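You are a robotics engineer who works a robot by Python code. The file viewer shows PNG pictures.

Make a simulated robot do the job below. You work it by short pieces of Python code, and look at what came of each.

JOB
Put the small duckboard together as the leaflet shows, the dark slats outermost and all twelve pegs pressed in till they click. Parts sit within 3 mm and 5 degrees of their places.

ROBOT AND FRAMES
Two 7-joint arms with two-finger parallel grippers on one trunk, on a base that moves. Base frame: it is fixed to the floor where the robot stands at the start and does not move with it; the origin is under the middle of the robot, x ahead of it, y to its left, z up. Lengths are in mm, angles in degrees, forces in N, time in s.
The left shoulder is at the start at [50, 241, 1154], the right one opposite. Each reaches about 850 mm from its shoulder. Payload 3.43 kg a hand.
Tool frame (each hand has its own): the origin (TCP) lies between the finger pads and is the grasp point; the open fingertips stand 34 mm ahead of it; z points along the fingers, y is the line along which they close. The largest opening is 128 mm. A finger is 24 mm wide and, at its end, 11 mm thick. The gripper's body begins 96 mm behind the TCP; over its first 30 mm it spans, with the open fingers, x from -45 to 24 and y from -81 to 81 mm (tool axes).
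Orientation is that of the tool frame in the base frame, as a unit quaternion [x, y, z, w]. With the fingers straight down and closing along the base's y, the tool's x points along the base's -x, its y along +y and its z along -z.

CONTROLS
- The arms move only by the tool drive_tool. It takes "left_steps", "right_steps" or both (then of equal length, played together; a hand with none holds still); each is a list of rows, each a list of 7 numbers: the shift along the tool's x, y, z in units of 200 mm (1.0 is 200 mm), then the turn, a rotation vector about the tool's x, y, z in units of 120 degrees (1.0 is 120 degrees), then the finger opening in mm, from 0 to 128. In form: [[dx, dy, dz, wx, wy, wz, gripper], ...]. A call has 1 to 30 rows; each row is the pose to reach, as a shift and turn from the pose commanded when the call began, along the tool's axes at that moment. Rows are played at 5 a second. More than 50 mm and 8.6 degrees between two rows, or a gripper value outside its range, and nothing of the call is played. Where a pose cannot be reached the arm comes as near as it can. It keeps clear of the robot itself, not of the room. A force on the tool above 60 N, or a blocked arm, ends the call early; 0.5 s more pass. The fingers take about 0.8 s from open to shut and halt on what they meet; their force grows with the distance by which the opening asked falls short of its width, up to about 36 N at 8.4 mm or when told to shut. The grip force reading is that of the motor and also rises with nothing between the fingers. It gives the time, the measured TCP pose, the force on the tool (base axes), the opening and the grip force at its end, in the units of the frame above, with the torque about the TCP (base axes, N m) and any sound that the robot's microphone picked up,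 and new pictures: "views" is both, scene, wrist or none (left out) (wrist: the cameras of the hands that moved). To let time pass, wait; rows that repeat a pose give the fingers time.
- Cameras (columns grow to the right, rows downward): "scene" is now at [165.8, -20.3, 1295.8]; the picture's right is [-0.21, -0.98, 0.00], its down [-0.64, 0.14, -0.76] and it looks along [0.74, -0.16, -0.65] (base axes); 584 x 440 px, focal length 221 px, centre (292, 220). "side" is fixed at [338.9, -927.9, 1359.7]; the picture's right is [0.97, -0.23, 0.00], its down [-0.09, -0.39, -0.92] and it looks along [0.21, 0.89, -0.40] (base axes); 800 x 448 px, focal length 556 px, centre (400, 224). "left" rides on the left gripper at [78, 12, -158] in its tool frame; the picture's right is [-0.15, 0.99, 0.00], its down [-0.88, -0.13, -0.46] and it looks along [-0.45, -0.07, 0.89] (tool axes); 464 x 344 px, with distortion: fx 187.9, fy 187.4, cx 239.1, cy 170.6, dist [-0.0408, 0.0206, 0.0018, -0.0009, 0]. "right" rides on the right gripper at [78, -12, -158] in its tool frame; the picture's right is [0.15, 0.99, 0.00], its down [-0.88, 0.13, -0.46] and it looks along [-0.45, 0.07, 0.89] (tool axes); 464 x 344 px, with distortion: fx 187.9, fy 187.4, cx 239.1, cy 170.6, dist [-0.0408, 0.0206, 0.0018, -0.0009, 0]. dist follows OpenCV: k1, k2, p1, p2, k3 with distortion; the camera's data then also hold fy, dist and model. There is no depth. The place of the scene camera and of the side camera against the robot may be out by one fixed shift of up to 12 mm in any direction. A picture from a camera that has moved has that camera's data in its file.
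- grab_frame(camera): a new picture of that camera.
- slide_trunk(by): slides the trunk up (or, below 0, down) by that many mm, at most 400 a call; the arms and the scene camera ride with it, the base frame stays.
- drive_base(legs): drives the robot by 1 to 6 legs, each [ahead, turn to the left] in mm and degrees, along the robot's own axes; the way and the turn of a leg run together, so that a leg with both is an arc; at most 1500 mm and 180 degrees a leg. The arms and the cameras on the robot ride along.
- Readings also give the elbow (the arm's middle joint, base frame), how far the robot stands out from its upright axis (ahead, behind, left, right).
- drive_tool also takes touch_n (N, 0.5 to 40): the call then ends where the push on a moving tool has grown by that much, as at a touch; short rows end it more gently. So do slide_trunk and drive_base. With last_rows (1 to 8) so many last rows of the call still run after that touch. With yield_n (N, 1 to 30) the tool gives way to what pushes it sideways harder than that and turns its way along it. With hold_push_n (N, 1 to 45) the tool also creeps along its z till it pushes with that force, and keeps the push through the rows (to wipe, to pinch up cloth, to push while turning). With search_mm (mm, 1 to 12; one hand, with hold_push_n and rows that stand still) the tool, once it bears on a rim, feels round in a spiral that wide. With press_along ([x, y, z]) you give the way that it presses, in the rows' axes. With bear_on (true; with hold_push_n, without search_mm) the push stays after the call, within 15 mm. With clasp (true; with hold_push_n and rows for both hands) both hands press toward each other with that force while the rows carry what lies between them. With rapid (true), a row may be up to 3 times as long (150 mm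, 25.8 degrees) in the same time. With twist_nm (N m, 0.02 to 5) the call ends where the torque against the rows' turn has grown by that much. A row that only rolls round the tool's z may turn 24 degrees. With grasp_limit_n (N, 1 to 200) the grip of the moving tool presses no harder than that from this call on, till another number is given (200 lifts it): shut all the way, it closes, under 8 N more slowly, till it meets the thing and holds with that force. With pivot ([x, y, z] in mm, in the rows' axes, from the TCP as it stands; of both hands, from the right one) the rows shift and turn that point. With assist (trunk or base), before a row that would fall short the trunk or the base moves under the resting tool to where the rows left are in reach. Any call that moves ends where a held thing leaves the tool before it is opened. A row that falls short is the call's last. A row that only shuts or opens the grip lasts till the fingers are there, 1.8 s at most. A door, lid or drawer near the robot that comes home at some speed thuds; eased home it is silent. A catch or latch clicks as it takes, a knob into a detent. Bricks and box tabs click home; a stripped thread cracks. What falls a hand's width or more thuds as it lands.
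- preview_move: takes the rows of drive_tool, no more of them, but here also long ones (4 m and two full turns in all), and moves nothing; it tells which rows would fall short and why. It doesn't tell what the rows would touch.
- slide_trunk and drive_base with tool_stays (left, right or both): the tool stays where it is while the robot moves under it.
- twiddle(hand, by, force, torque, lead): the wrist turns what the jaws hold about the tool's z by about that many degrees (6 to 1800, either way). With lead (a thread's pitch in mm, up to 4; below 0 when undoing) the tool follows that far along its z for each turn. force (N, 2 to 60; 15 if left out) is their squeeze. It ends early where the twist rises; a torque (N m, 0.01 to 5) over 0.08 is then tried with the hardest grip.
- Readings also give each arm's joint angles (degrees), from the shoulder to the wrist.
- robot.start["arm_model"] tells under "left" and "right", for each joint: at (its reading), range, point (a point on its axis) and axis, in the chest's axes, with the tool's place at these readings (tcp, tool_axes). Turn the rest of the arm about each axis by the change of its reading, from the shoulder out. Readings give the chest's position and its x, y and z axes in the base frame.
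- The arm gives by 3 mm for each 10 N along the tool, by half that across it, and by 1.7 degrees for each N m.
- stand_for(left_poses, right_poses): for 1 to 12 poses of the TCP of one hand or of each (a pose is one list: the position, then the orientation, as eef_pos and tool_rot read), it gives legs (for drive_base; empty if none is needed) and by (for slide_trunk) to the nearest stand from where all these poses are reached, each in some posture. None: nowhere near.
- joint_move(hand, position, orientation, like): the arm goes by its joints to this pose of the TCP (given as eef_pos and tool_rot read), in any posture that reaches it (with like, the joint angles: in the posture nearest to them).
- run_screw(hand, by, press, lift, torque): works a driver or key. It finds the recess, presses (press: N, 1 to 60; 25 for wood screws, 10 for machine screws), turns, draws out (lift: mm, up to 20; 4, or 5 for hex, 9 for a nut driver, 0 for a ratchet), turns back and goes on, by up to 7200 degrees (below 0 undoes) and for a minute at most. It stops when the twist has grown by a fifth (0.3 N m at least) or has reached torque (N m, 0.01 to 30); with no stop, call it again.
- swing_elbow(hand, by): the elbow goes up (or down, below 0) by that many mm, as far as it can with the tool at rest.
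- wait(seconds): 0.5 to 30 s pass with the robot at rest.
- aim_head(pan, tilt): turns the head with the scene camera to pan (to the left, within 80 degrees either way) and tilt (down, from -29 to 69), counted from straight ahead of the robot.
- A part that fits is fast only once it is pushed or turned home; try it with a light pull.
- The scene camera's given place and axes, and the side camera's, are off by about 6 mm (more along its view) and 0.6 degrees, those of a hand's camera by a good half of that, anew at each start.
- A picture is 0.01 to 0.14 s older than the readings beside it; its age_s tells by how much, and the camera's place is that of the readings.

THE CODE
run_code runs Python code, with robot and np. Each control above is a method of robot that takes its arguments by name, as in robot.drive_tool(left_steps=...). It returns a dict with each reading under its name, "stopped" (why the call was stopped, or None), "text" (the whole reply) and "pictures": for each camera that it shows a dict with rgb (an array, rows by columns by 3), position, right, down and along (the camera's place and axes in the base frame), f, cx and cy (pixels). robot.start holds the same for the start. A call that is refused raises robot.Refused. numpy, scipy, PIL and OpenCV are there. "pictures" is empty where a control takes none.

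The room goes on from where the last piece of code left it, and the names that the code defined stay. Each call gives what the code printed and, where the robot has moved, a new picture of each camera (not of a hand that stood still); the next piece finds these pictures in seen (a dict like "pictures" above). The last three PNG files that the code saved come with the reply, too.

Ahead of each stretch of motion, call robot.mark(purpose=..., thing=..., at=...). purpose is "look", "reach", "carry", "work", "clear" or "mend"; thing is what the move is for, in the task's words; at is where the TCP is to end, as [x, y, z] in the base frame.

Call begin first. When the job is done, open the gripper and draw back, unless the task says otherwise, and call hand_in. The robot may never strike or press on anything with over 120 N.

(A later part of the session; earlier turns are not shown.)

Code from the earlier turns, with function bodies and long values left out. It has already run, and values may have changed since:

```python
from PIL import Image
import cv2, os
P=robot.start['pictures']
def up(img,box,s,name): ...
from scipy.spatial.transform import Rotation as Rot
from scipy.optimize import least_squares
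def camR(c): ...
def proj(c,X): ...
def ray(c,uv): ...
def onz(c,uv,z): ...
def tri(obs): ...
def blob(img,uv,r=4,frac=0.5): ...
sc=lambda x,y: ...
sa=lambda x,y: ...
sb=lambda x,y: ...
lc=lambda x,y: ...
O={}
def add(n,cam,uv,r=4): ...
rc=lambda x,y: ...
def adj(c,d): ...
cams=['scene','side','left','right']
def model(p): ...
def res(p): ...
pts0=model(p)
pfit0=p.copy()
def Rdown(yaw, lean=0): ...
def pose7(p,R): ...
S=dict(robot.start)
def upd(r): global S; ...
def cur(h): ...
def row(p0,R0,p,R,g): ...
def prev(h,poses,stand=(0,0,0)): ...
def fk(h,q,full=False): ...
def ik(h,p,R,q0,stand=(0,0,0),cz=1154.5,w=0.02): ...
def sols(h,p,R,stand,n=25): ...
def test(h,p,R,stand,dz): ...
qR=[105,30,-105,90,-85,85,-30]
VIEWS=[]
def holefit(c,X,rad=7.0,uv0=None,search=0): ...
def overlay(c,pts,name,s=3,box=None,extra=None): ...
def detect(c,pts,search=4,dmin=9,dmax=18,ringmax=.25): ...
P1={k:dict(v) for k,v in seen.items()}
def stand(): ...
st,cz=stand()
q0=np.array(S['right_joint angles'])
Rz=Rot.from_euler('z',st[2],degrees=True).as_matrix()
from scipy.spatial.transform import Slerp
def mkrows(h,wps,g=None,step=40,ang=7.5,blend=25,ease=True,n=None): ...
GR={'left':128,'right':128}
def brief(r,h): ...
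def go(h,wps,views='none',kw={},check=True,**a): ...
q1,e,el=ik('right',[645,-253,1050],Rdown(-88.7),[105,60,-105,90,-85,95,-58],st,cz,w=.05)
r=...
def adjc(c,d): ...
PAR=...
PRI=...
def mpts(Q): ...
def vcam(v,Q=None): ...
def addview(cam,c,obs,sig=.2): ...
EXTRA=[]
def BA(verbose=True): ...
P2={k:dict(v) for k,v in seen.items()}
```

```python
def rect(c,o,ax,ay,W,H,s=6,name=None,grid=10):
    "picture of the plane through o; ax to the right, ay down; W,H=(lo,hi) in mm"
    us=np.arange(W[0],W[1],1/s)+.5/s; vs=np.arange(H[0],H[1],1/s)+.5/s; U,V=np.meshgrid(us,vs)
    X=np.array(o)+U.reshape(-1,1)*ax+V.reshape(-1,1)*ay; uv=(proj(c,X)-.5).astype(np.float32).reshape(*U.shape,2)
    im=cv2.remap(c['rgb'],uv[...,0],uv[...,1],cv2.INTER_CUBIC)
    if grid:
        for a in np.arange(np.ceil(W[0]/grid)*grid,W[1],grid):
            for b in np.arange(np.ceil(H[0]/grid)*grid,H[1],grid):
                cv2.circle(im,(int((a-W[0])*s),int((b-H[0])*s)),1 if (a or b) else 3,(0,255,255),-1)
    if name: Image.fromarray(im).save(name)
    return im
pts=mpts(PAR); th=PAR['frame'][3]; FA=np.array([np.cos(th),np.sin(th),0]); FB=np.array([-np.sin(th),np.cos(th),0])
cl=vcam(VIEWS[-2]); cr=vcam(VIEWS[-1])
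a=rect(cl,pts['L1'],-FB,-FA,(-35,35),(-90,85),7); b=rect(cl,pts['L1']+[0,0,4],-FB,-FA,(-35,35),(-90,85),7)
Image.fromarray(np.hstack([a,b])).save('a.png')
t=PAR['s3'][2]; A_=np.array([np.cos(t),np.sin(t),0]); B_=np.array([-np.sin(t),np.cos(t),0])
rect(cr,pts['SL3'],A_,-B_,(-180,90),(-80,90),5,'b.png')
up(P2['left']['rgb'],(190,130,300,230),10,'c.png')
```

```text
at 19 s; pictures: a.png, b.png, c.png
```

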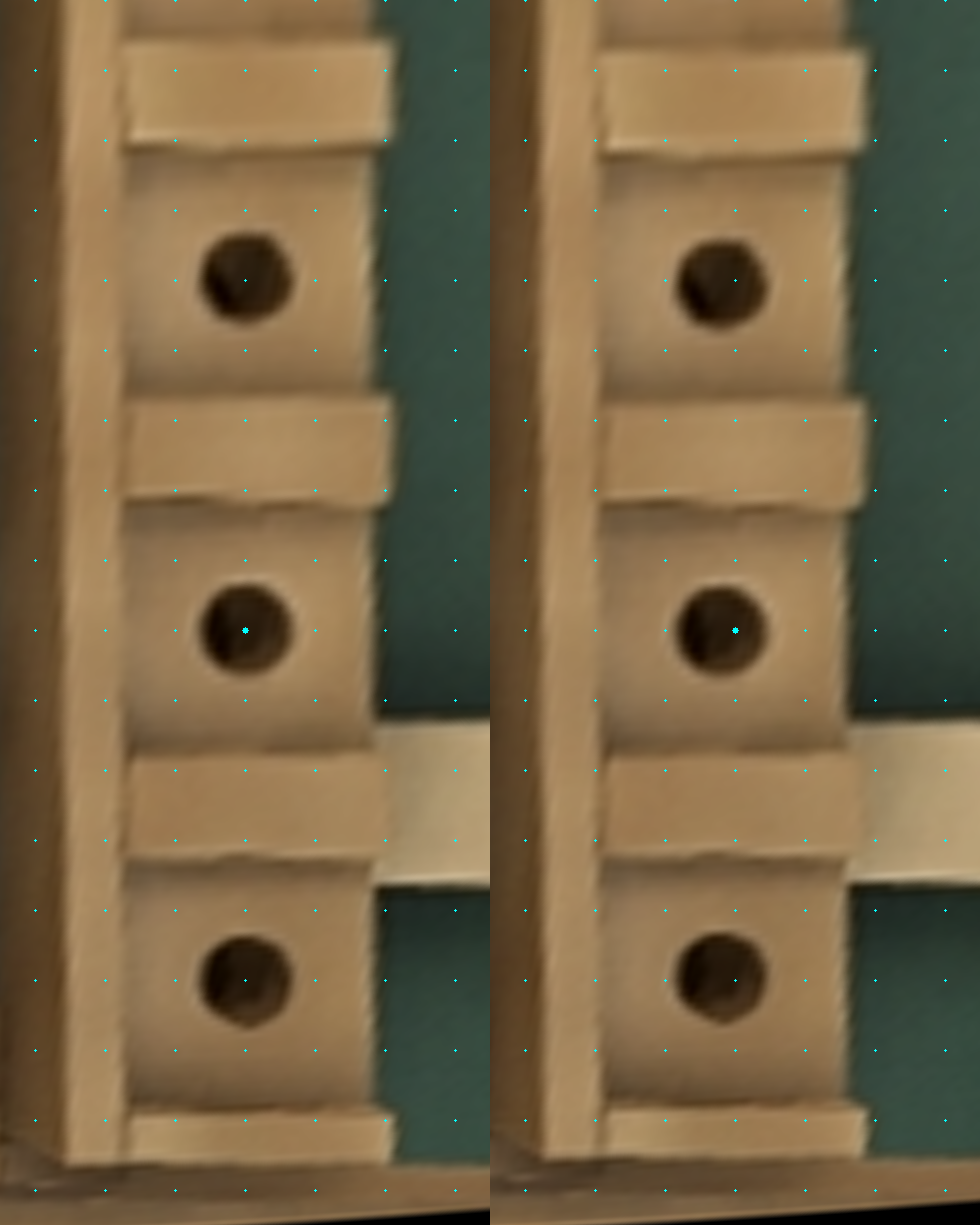

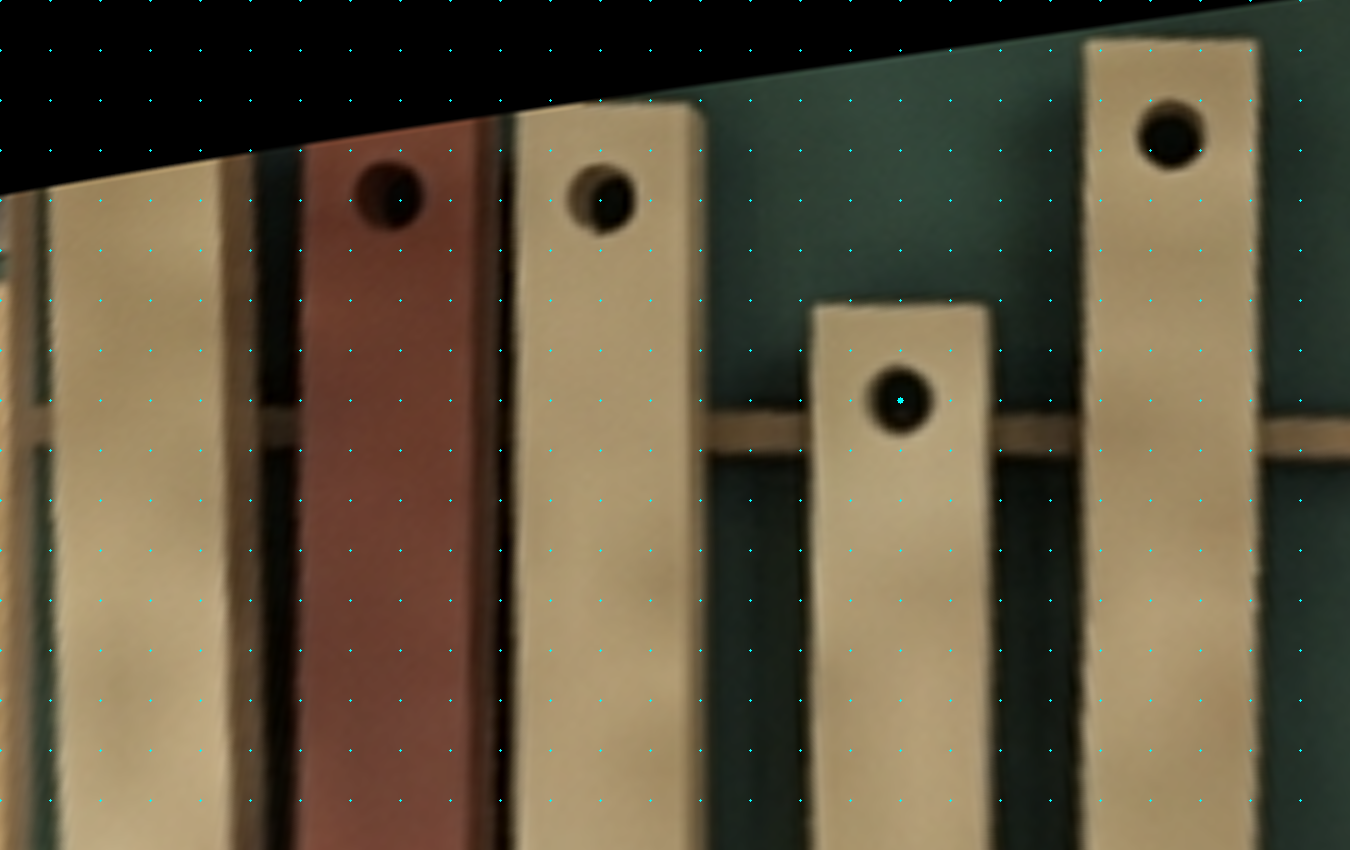

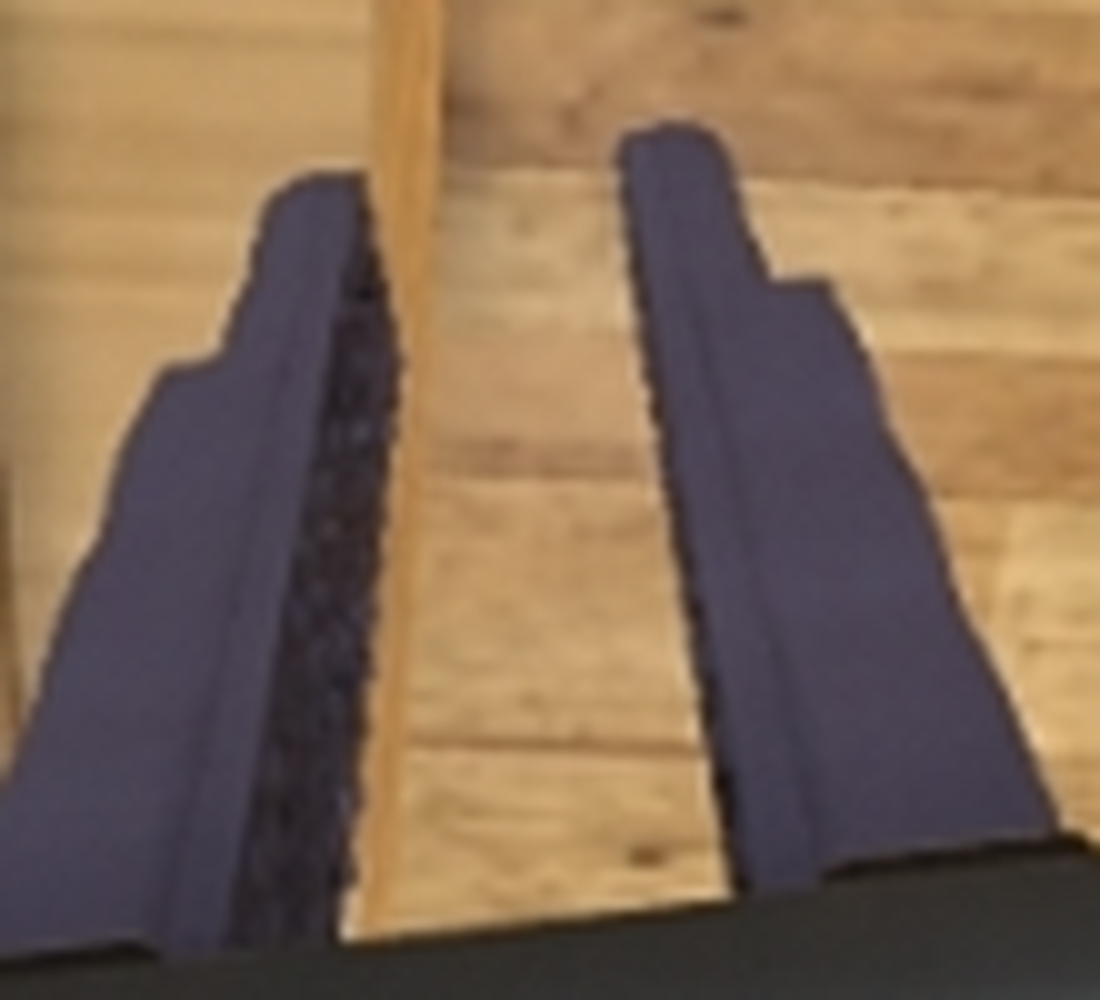

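```python
def toolpose(h,c=None):
    "tool pose with the finer rotation that the hand camera's data give"
    p,R=cur(h)
    if c is not None: R=camR(c).T@np.linalg.inv(CT[h])
    return p,R
def _ct(h):
    Ms=[]
    for v in VIEWS:
        pass
    s=1 if h=='left' else -1
    a=np.radians(8.5); 
    return None
# camera axes in the tool frame (columns), from the readings so far
CT={}
for h in('left','right'):
    Ms=[Rot.from_quat(robot.start[h+'_tool_rot']).as_matrix().T@camR(P[h]).T, cur(h)[1].T@camR(P2[h]).T]
    CT[h]=Rot.from_matrix(Ms).mean().as_matrix(); print(h,CT[h].T.round(4).tolist(), cur(h)[1].T@(P2[h]['position']-cur(h)[0]))
def Rs(t): return Rdown(-90+np.degrees(t))
s=PAR['s4']; 
robot.mark(purpose='reach',thing='light slat',at=[s[0],s[1],933])
r=go('right',[([s[0],s[1],1000],Rs(s[2]),42),([s[0],s[1],957],Rs(s[2]),42)],views='wrist',step=30)
```

```text
left [[-0.1451, 0.9894, -0.0013], [-0.8801, -0.1297, -0.4567], [-0.4521, -0.0651, 0.8896]] [  78.15   14.01 -156.43]
right [[0.1466, 0.9892, 0.0002], [-0.8812, 0.1307, -0.4544], [-0.4495, 0.0664, 0.8908]] [  77.6   -11.72 -157.74]
right t 20.5 pos [643.0, -253.2, 957.3] F [0.1, -0.7, 0.2] T [0.01, 0.01, -0.01] w 42.4 gf 0.2 stop None right joints allow a turn about the tool's z of: [230.0, -110.0] stops so far: 1
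at 20 s; pictures: scene, right, side
```

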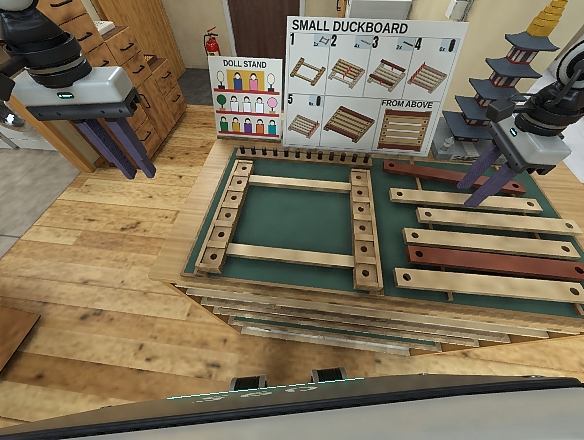

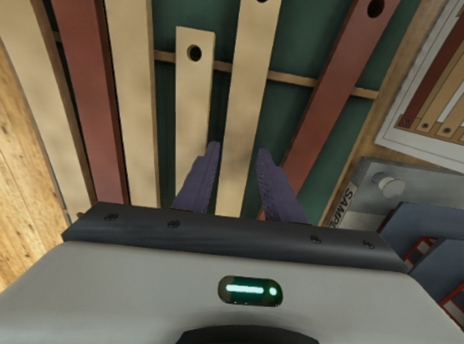

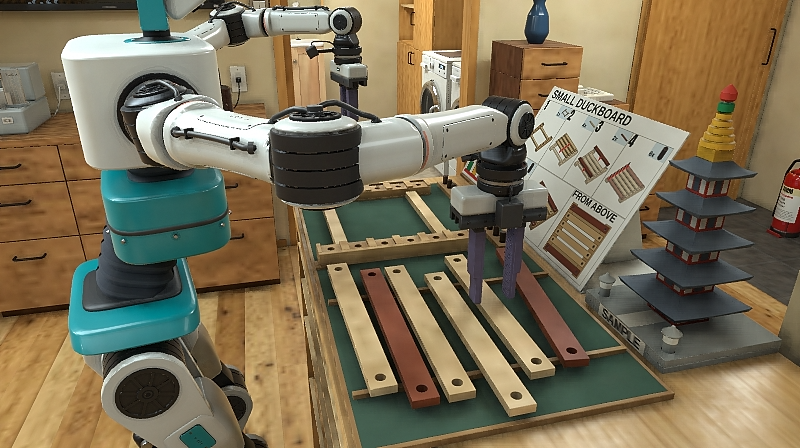

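```python
def look(cam):
    r=upd(robot.grab_frame(camera=cam)); return r['pictures'][cam],r
c,r=look('right'); print(r['text'])
for h in('left','right'):
    for i in range(2):
        c_,r=look(h); p_,R_=cur(h); print(h,p_,S[h+'_tool_rot'],c_['position'],R_.T@(c_['position']-p_),c_['along'].tolist())
    print(Rot.from_quat(robot.start[h+'_tool_rot']).as_matrix().T@(P[h]['position']-robot.start[h+'_eef_pos']))
```

```text
taken
left [ 537.9  428.7 1040. ] [-0.107, 0.994, -0.001, 0.002] [ 457.8  426.1 1196.1] [  78.23   14.13 -156.43] [0.4588, 0.0307, -0.8879]
left [ 537.9  428.7 1040. ] [-0.107, 0.994, -0.001, 0.002] [ 457.8  426.1 1196.1] [  78.23   14.13 -156.43] [0.4588, 0.0307, -0.8879]
[  79.34   12.43 -157.67]
right [ 643.  -253.2  957.3] [0.698, 0.716, 0.002, 0.001] [ 631.2 -177.1 1114.4] [  76.59   -9.19 -157.04] [0.0819, -0.449, -0.8898]
right [ 643.  -253.2  957.3] [0.698, 0.716, 0.002, 0.001] [ 631.2 -177.1 1114.4] [  76.59   -9.19 -157.04] [0.0819, -0.449, -0.8898]
[  78.4   -10.59 -157.02]
at 20 s; pictures: none, as the robot has not moved
```

```python
c,_=look('right'); pts=mpts(PAR); cc=adjc(c,PAR['c_right'])
for n in('SL3','SL5'):
    f=holefit(cc,pts[n],7); print(n,f and (f[0]-proj(cc,pts[n])[0],f[1]))
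OFF={'right':np.array([78,-12,-158.]),'left':np.array([78,12,-158.])}
def Rcam(h):
    s=1 if h=='left' else -1
    return CT[h]
def campose(h,c):
    R=camR(c).T@CT[h].T; return c['position']-R@OFF[h],R
p_,R_=campose('right',c); print(p_,Rot.from_matrix(R_@Rs(PAR['s4'][2]).T).as_rotvec()*57.3)
def fingers(h,c,w,cc=None):
    p_,R_=campose(h,c); cc=cc or adjc(c,PAR['c_'+h]); L=[]
    for s in(1,-1):
        for poly in ([[12,s*w/2,-20],[12,s*w/2,34],[12,s*(w/2+11),34],[12,s*(w/2+11),20]],[[12,s*w/2,34],[-12,s*w/2,34],[-12,s*w/2,-20]]):
            L.append(proj(cc,p_+np.array(poly)@R_.T))
    return L
def slatpoly(c0,t,z,cc,w=17.5,l=165.8):
    A_=np.array([np.cos(t),np.sin(t),0]); B_=np.array([-np.sin(t),np.cos(t),0]); o=np.array([c0[0],c0[1],z]); L=[]
    for s in(1,-1): L.append(proj(cc,[o+s*w*A_+b*B_ for b in np.linspace(-l,l,15)])); L.append(proj(cc,[o+s*l*B_-w*A_,o+s*l*B_+w*A_]))
    return L
ex=fingers('right',c,42.2)
for i in(2,3,4,5): ex+=slatpoly(PAR[f's{i}'],PAR[f's{i}'][2],PAR['zs'][0],cc)
overlay(c,{},'a.png',6,(130,0,330,220),ex)
overlay(P2['right'],{},'b.png',6,(120,110,360,230),fingers('right',P2['right'],128))
overlay(P2['left'],{},'c.png',10,(190,130,300,230),fingers('left',P2['left'],26))
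```

```text
SL3 (array([1.05, 0.77]), np.float64(12.861958822005967))
SL5 None
[ 645.9  -255.    956.58] [-0.08 -0.28 -0.11]
at 20 s; pictures: a.png, b.png, c.png
```

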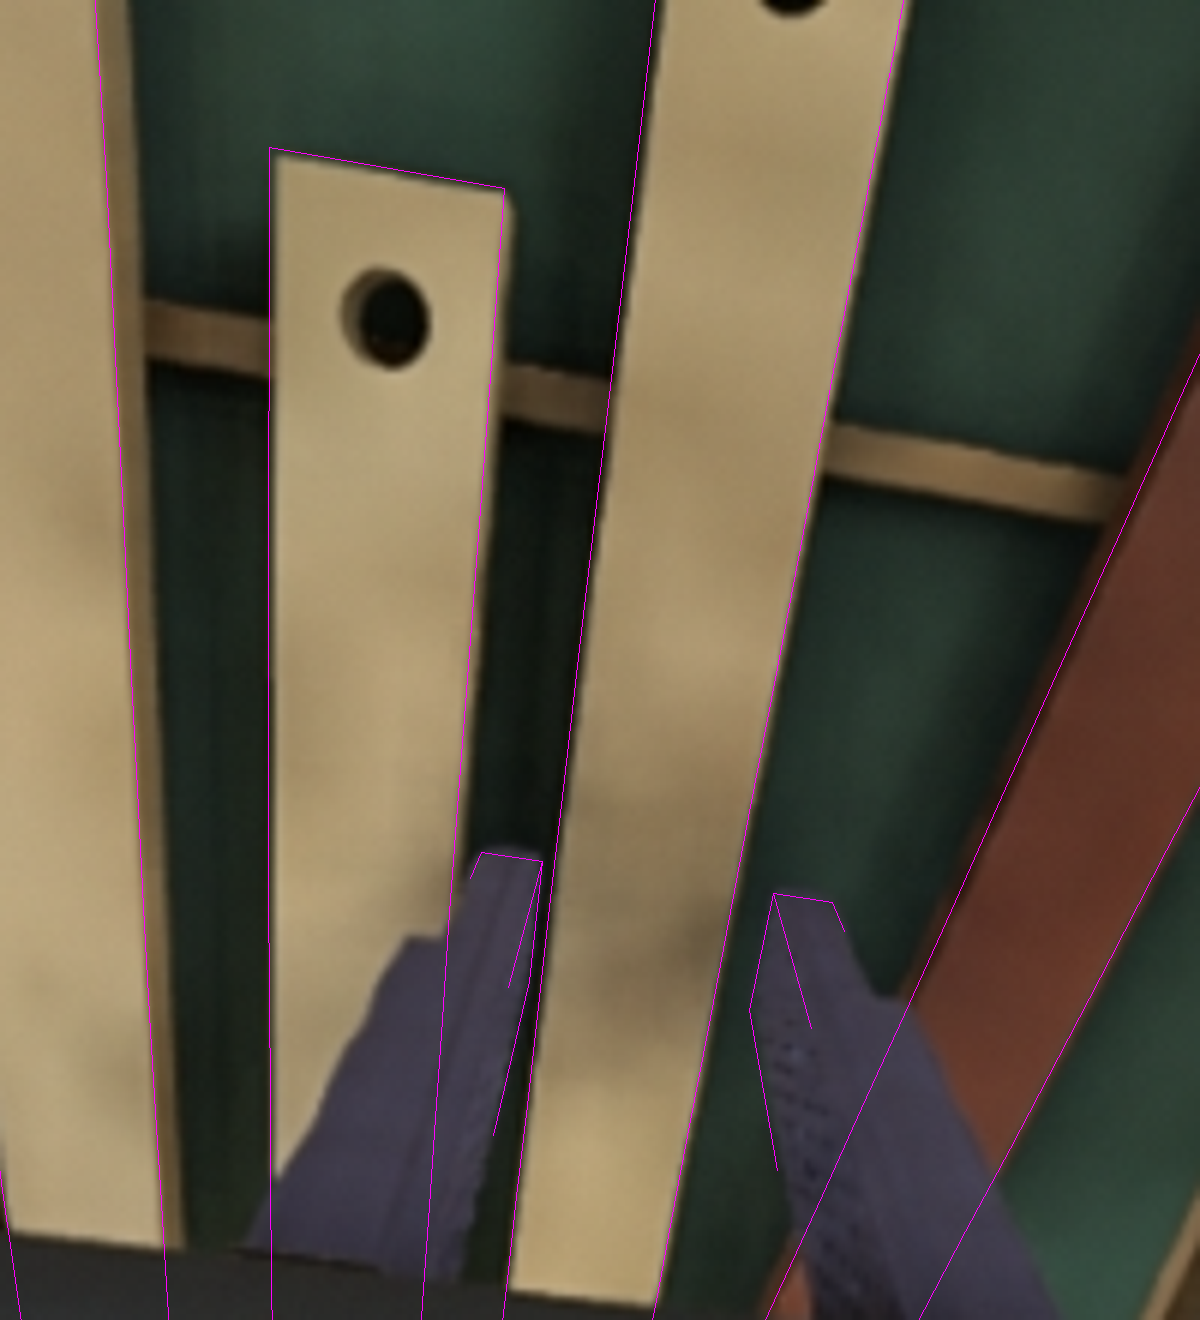

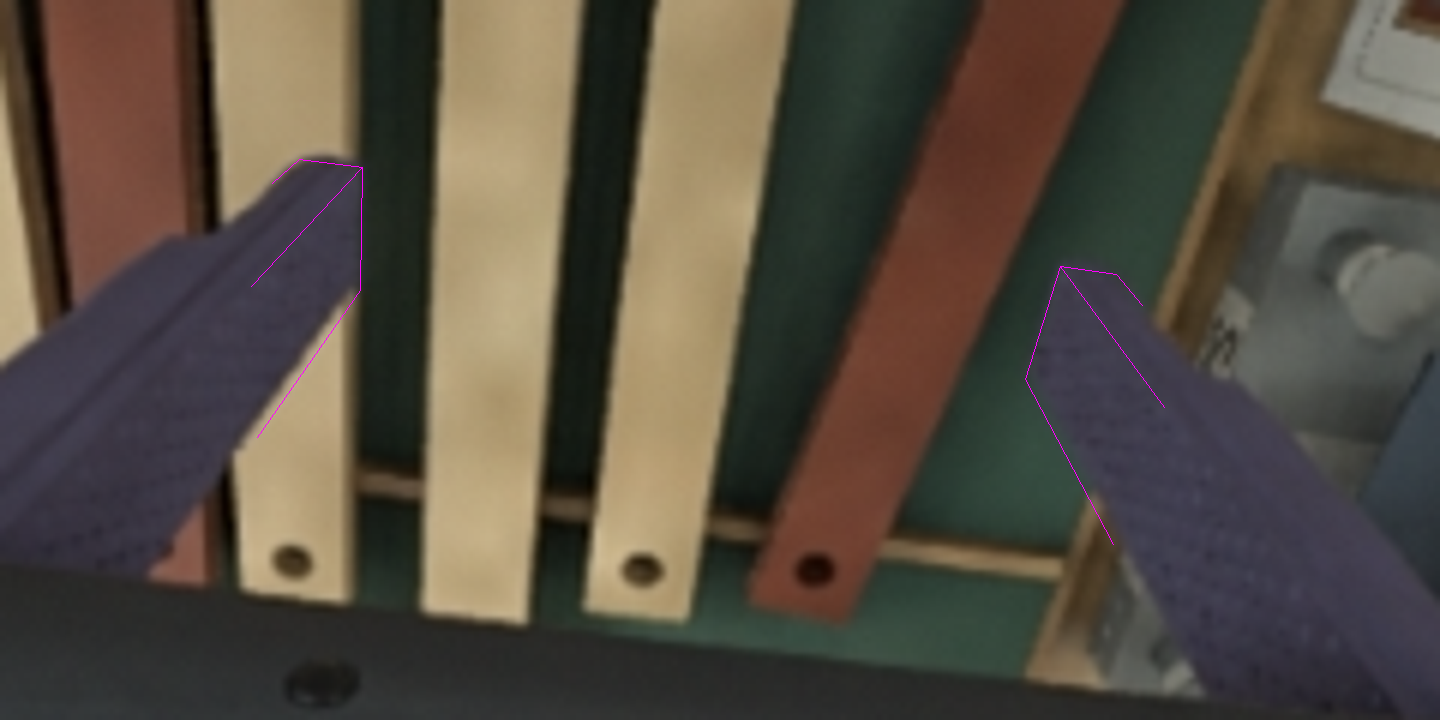

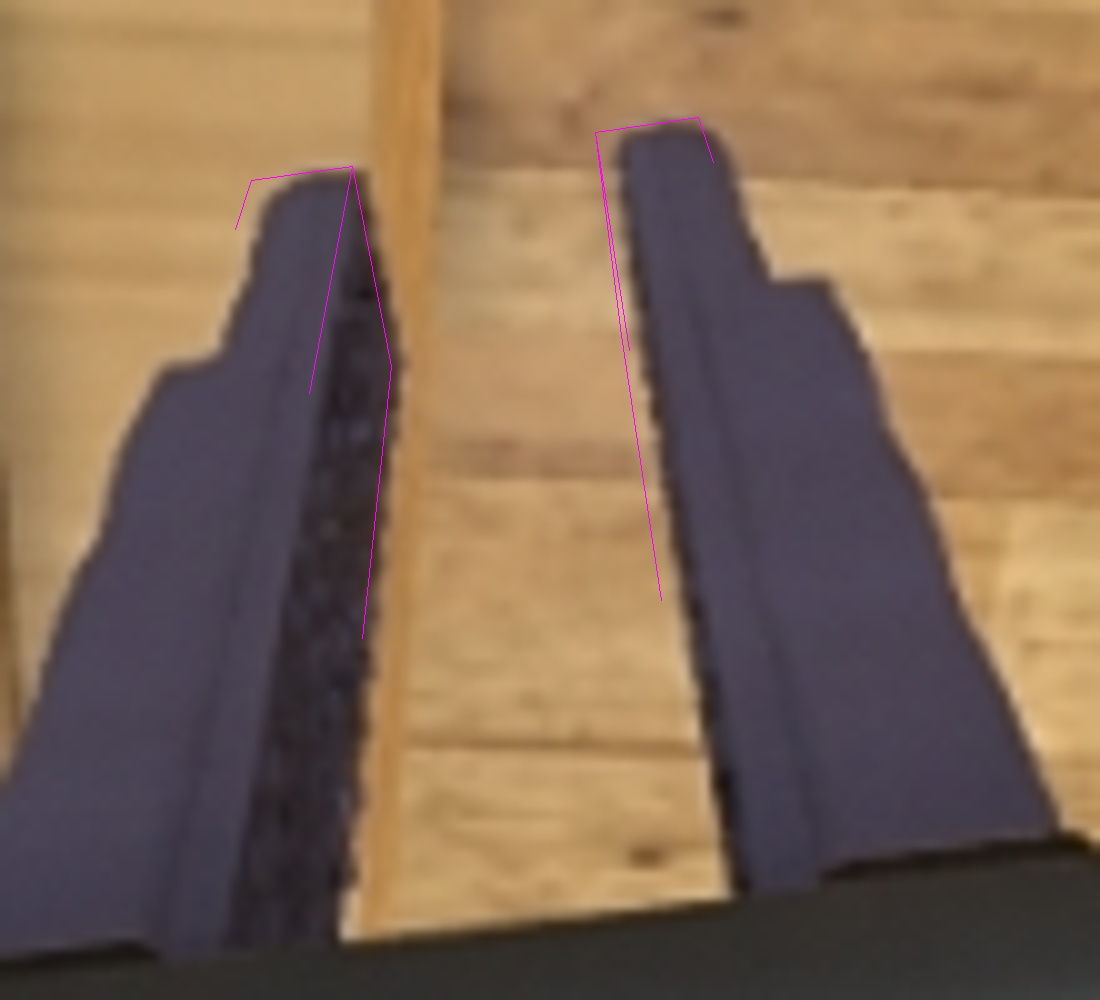

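```python
def meas(h): return np.array(S[h+'_eef_pos'],float),Rot.from_quat(S[h+'_tool_rot']).as_matrix()
def compose(pr,rw):
    p,R=pr; return p+R@(np.array(rw[:3])*200), R@Rot.from_rotvec(np.radians(np.array(rw[3:6])*120)).as_matrix()
s=PAR['s4']
CMD={'right':compose((np.array([645,-253,1050.]),Rdown(-88.7)),row(np.array([644.7,-252.9,1049.6]),Rot.from_quat([0.699,0.715,-0.001,-0.002]).as_matrix(),[s[0],s[1],957],Rs(s[2]),42)),'left':(np.array([538.,429.7,1039.3]),meas('left')[1])}
print(CMD['right'][0],Rot.from_matrix(CMD['right'][1]@Rs(s[2]).T).as_rotvec()*57.3)
def cur(h): return CMD[h]
LOG=[]
def play(h,rows,views='none',check=False,**kw):
    rows=[[float(x) for x in r_] for r_ in rows]
    if check:
        t=robot.preview_move(**{h+'_steps':rows})['text']
        if 'every row' not in t: raise RuntimeError(t)
    r=upd(robot.drive_tool(**{h+'_steps':rows},views=views,**kw)); GR[h]=rows[-1][6]
    c,_=look(h); pc,Rc=campose(h,c); pm,Rm=meas(h)
    if r['stopped'] or any(k in kw for k in('hold_push_n','yield_n')):
        CMD[h]=((pc+pm)/2,Rot.from_matrix([Rc,Rm]).mean().as_matrix())
    else: CMD[h]=compose(CMD[h],rows[-1])
    LOG.append((h,CMD[h],(pm,Rm),(pc,Rc),S[h+'_joint angles']))
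    e=lambda R:(Rot.from_matrix(R@CMD[h][1].T).as_rotvec()*57.3).round(2)
    print(h,'t',r['t'],'cmd',CMD[h][0].round(1),'read',(pm-CMD[h][0]).round(1),e(Rm),'cam',(pc-CMD[h][0]).round(1),e(Rc),'F',r[h+'_force'],'T',r[h+'_ft_torque'],'w',r[h+'_width'],'gf',r[h+'_grasp_force'],
          *[f'| {k}: {v}' for k,v in r.items() if (k not in robot.start and k not in('pictures','stops so far') and 'joints allow' not in k) or (k=='stopped' and v)])
    return r
def go(h,wps,views='none',kw={},check=True,**a): return play(h,mkrows(h,wps,**a),views,check,**kw)
def grip(h,g,**kw): return play(h,[[0,0,0,0,0,0,g]],**kw)
r=go('right',[([s[0]-.5,s[1],933.5],Rs(s[2]),42)],kw=dict(touch_n=6),step=12)
if not r['stopped']:
    grip('right',0)
```

```text
[ 644.97 -254.83  957.4 ] [-0.08 -0.24  0.  ]
right t 22.0 cmd [ 643.8 -254.6  933.5] read [-0.2  1.  -0.6] [ 0.08 -0.24 -0.07] cam [ 0.8 -0.3 -0.7] [-0.18 -0.28 -0.09] F [0.0, 0.0, 0.0] T [0.01, 0.01, -0.03] w 42.4 gf 0.1
right t 23.0 cmd [ 643.8 -254.6  933.5] read [-0.2  0.8 -0.7] [-0.16  0.16  0.09] cam [ 1.1 -0.2 -0.7] [-0.22  0.21  0.06] F [0.8, 0.8, 1.0] T [0.01, 0.03, 0.04] w 32.8 gf 35.2 | left_mean force: [-0.31, 0.02, -0.03] | right_mean force: [-0.09, -0.29, 0.08]
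at 23 s; pictures: scene, right, side
```

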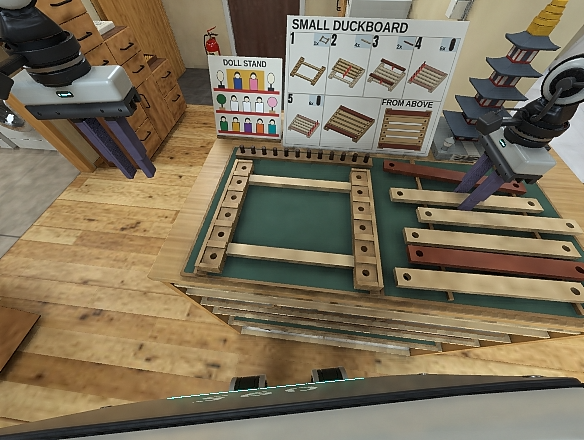

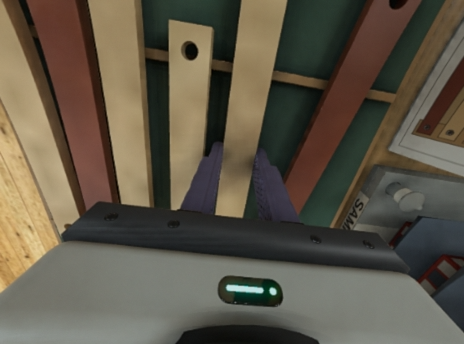

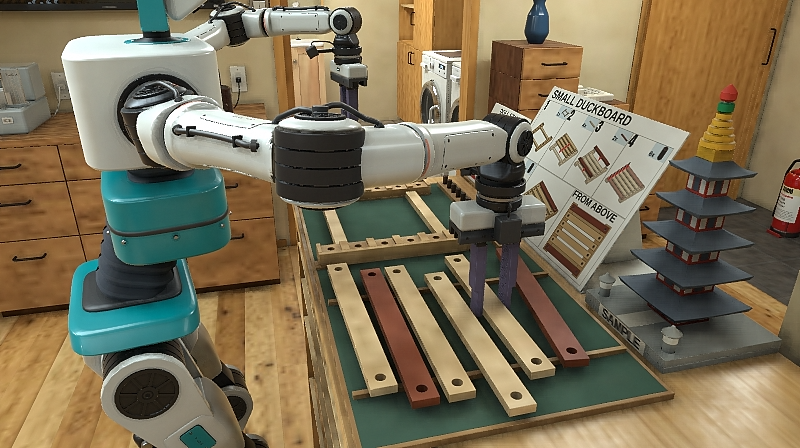

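```python
def seat(i):
    p_=mpts(PAR); return (p_[f'L{i}']+p_[f'R{i}'])/2
th=PAR['frame'][3]; t4=seat(4); p_=CMD['right'][0]
robot.mark(purpose='carry',thing='light slat',at=[t4[0],t4[1],947.5])
r=go('right',[([p_[0],p_[1],985],CMD['right'][1],0),([t4[0],t4[1],985],Rs(th),0),([t4[0],t4[1],960],Rs(th),0)],step=36,blend=20)
```

```text
right t 26.4 cmd [627.7 132.7 960. ] read [-0.4 -0.4 -1.5] [-0.08 -0.08 -0.01] cam [ 0.  -2.2 -1.5] [-0.06  0.02  0.11] F [-0.2, -0.1, -1.7] T [0.03, 0.0, -0.01] w 32.8 gf 35.9
at 26 s; pictures: scene, right, side
```

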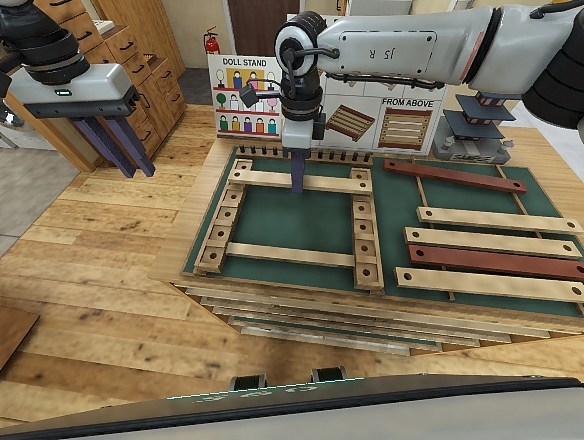

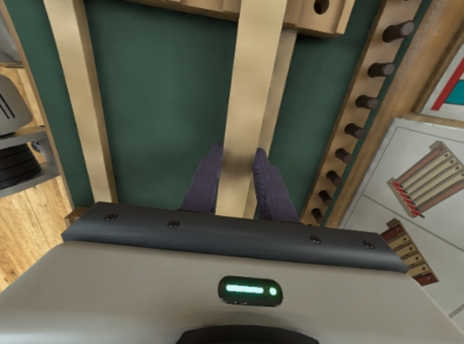

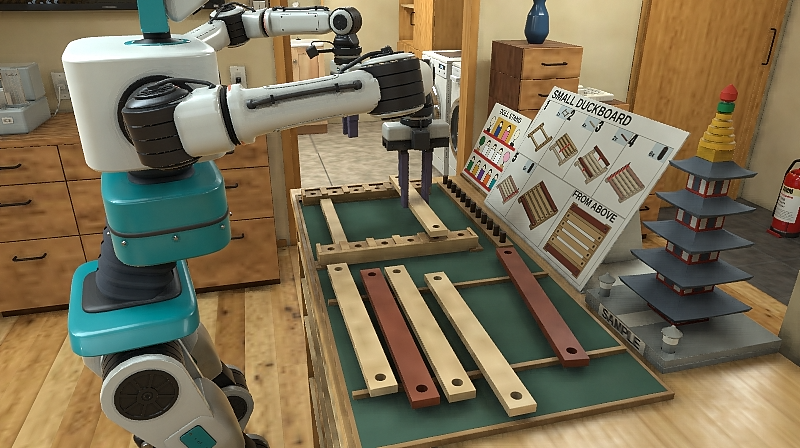

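```python
def snap(cam,n=4):
    cs=[look(cam)[0] for _ in range(n)]; c=dict(cs[-1]); c['rgb']=np.mean([x['rgb'] for x in cs],0).round().astype(np.uint8); return c
def localize(cam,c,ref,search=2,verbose=True):
    "ref: name->(X,rad). small pose fit of this picture on known holes"
    base=PAR['c_'+cam]; c0=adjc(c,base); obs={}
    for n,(X,rad) in ref.items():
        if (X-c0['position'])@c0['along']<20: continue
        try: f=holefit(c0,X,rad,search=search)
        except Exception: f=None
        if f and 1.55*rad<f[1]<2.5*rad and f[2]<.3: obs[n]=f[0]
    sg=np.array([1.5,1.5,1.5,.2,.2,.2]) if cam!='side' else np.array([.3,.3,.3,.01,.01,.01])
    if not obs: return c0,obs
    X=np.array([ref[n][0] for n in obs]); U=np.array(list(obs.values()))
    s=least_squares(lambda d:np.r_[((proj(adjc(c,base+d),X)-U)/.12).ravel(),d/sg],np.zeros(6),loss='cauchy',f_scale=2)
    c1=adjc(c,base+s.x); e=np.linalg.norm(proj(c1,X)-U,axis=1)
    if verbose: print('  ',cam,len(obs),'med %.2f'%np.median(e),[(n,round(float(a),1)) for n,a in zip(obs,e) if a>.4],s.x.round(2))
    return c1,obs
FP={n:X for n,X in mpts(PAR).items() if n[0] in'LR'}
PLACED={}
def refs(skip):
    o={}
    for n,X in FP.items():
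        i=int(n[1])
        if i in skip: continue
        if i in PLACED:
            if PLACED[i] is not None: o[n]=(PLACED[i][n[0]],7.)
        else: o[n]=(X,6.5)
    return o
def slatmeas(i,ztop,cams_=('scene','side','left'),show=True):
    Cs={}; ob={'L':[],'R':[]}; tiles=[]
    for cam in cams_:
        c1,_=localize(cam,snap(cam),refs([i] if cam!='scene' else [i,i+1])); Cs[cam]=c1
        for e in'LR':
            X=FP[f'{e}{i}'].copy(); X[2]=ztop
            try: f=holefit(c1,X,7,search=2 if cam!='left' else 3)
            except Exception: f=None
            if f and 10<f[1]<18 and not(cam=='left' and e=='R'): ob[e].append((cam,c1,f[0]))
    D=PAR['frame'][5]; th=PAR['frame'][3]; c0=(FP[f'L{i}']+FP[f'R{i}'])/2
    def ends(x): return {'L':c0*[1,1,0]+FA*x[0]+FB*(x[2]+D/2)+[0,0,x[3]],'R':c0*[1,1,0]+FA*x[1]+FB*(x[2]-D/2)+[0,0,x[4]]}
    def f(x):
        E=ends(x); return np.concatenate([(proj(c,E[e])[0]-uv)/(.12 if not(cam=='side' and e=='L') else .25) for e in'LR' for cam,c,uv in ob[e]]+[(x[3:]-ztop)/3])
    s=least_squares(f,[0,0,0,ztop,ztop],loss='soft_l1',f_scale=2); x=s.x; sd=np.sqrt(np.diag(np.linalg.inv(s.jac.T@s.jac)))
    print('slat: across L,R %.2f %.2f  along %.2f  top over seat L,R %.2f %.2f'%(x[0],x[1],x[2],x[3]-c0[2],x[4]-c0[2]),'sd',sd,'res',s.fun.round(1),[e+cam for e in'LR' for cam,_,_ in ob[e]])
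    if show:
        E=ends(x); rows=[]
        for e in'LR':
            t=[]
            for cam in cams_:
                c=Cs[cam]; uv=proj(c,E[e])[0]; r_=22 if cam!='left' else 33; x0,y0=int(uv[0])-r_,int(uv[1])-r_
                im=np.array(Image.fromarray(c['rgb']).crop((x0,y0,x0+2*r_,y0+2*r_)).resize((396,396),Image.BICUBIC))
                cv2.drawMarker(im,tuple(((uv-[x0,y0])*396/2/r_).round().astype(int).tolist()),(0,255,255),cv2.MARKER_CROSS,8); t.append(im)
            rows.append(np.hstack(t))
        Image.fromarray(np.vstack(rows)).save('a.png')
    return x-[0,0,0,c0[2],c0[2]],ends(x),Cs
x,E,Cs=slatmeas(4,910.3+960-933.5-1)
```

```text
scene 8 med 0.08 [] [-0.68 -0.03 -0.37  0.01 -0.03 -0.  ]
   side 9 med 0.09 [('L3', 0.8)] [ 0.01  0.03 -0.04  0.   -0.   -0.  ]
   left 5 med 0.05 [] [ 0.19  0.25 -0.37  0.03  0.02 -0.03]
slat: across L,R -0.18 -0.42  along -0.17  top over seat L,R 23.06 22.91 sd [0.28 0.22 0.16 0.33 0.23] res [ 0.6 -0.3 -0.2 -0.2 -0.7  0.5  0.2 -0.5 -0.2 -0.2] ['Lscene', 'Lleft', 'Rscene', 'Rside']
at 26 s; pictures: a.png
```

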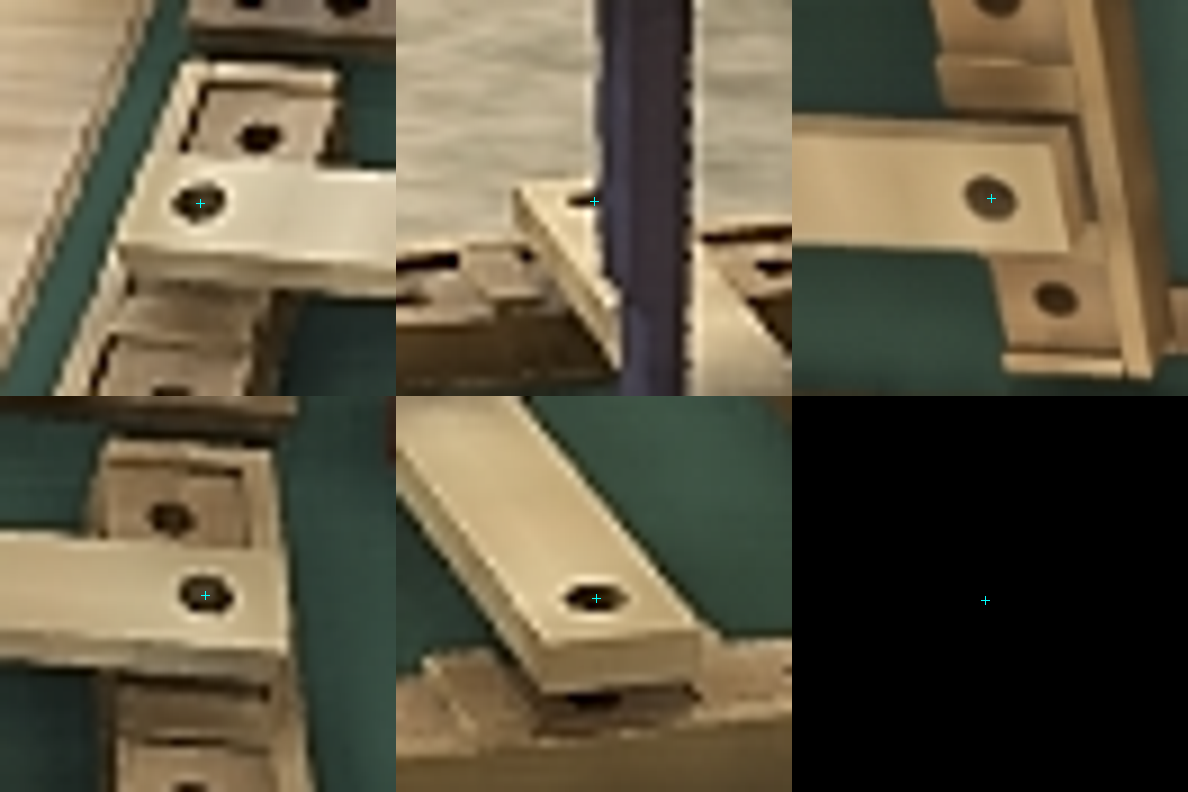

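```python
def corrected(x,dz=0,level=True):
    "tool pose that cancels the measured slat offset x"
    p,R=CMD['right']; D=PAR['frame'][5]
    yaw=(x[0]-x[1])/D; pit=-(x[3]-x[4])/D if level else 0
    Rc=Rot.from_rotvec(np.array([0,0,yaw])+FA*pit).as_matrix()
    piv=p-[0,0,28]
    return piv+Rc@(p-piv)-FA*(x[0]+x[1])/2-FB*x[2]+[0,0,dz],Rc@R
p1,R1=corrected(x)
r=go('right',[(p1-[0,0,2],R1,0),(p1-[0,0,14],R1,0)],kw=dict(touch_n=4),n=7,blend=0)
x,E,Cs=slatmeas(4,912.25+13)
```

```text
right t 28.2 cmd [628.9 133.2 952.4] read [-1.   0.   0.7] [ 0.06 -0.04 -0.02] cam [ 1.  -0.  -0.7] [-0.06  0.04  0.02] F [0.2, 0.1, 0.7] T [-0.08, 0.02, 0.0] w 32.8 gf 36.1 | stopped: stopped in row 6 (right hand): the force on the tool changed by as much as was asked; the commanded pose now lies on the row's line, as far along as the tool got | stopped in row 6 (right hand): the force on the tool changed by as much as was asked; the commanded pose now lies on the row's line, as far along as the tool got
   scene 8 med 0.08 [] [-0.64  0.07 -0.33 -0.01 -0.02 -0.01]
   side 9 med 0.10 [('L3', 0.5)] [ 0.02  0.03 -0.04  0.   -0.   -0.  ]
   left 5 med 0.06 [] [ 0.16  0.21 -0.35  0.06  0.03 -0.04]
slat: across L,R 1.85 1.13  along 1.15  top over seat L,R 16.88 16.97 sd [0.29 0.22 0.15 0.35 0.23] res [ 0.3 -0.9  0.3 -0.6  0.2  0.6  0.4 -0.2  1.3  1.3] ['Lscene', 'Lleft', 'Rscene', 'Rside']
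at 28 s; pictures: scene, right, side, a.png
```

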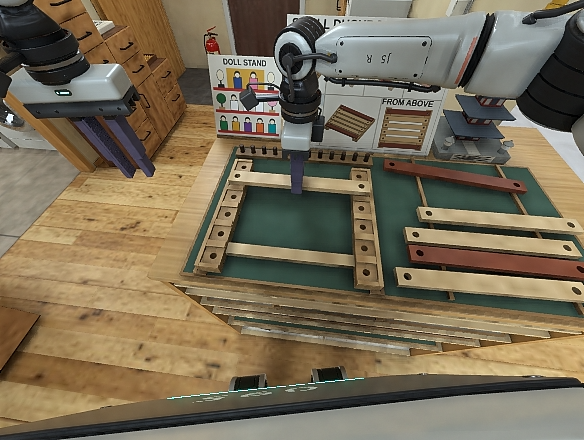

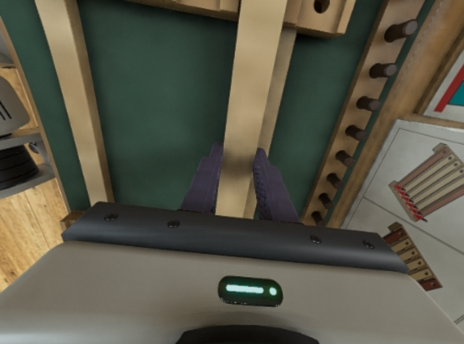

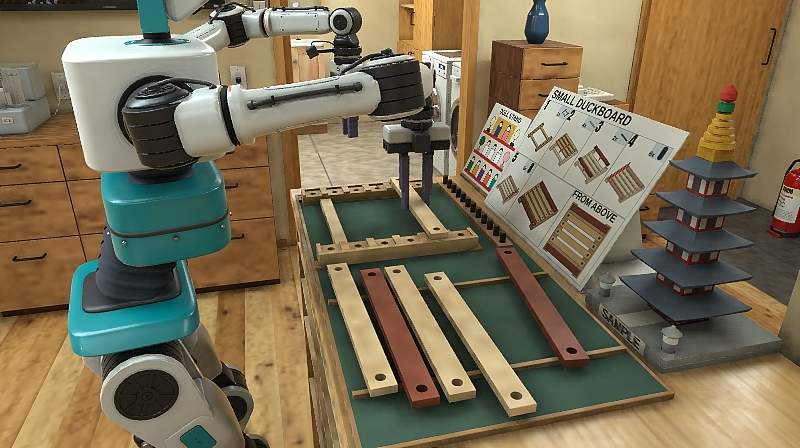

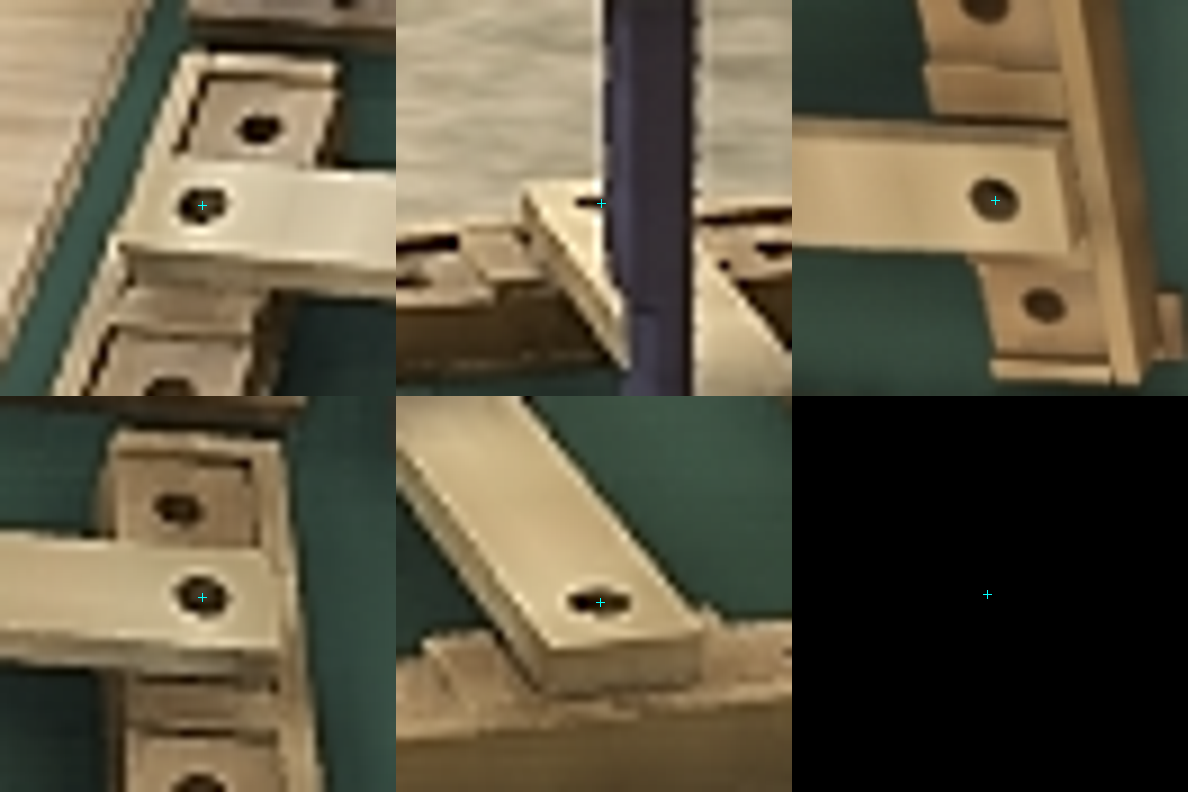

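```python
p1,R1=corrected(x,level=False)
r=go('right',[(p1-[0,0,.5],R1,0),(p1-[0,0,7],R1,0)],kw=dict(touch_n=6),n=6,blend=0)
x,E,Cs=slatmeas(4,912.25+13)
```

```text
right t 29.6 cmd [627.5 132.  945.4] read [-0.6 -0.   2.7] [ 0.06 -0.04 -0.08] cam [-0.2  0.   1.6] [-0.09 -0.05 -0.01] F [-0.1, 0.3, 2.6] T [0.03, 0.05, 0.03] w 32.8 gf 36.4
   scene 8 med 0.07 [] [-0.64 -0.02 -0.29  0.   -0.02 -0.  ]
   side 9 med 0.11 [('L3', 0.4)] [ 0.02  0.03 -0.03  0.   -0.   -0.  ]
   left 5 med 0.07 [] [ 0.21 -0.01  1.07 -0.07 -0.06 -0.03]
slat: across L,R -0.43 -0.86  along -0.54  top over seat L,R 11.97 12.21 sd [0.28 0.22 0.15 0.35 0.23] res [-0.1 -0.4  0.2 -0.2  0.3  0.3  0.2 -0.1 -0.3 -0.3] ['Lscene', 'Lleft', 'Rscene', 'Rside']
at 30 s; pictures: scene, right, side, a.png
```

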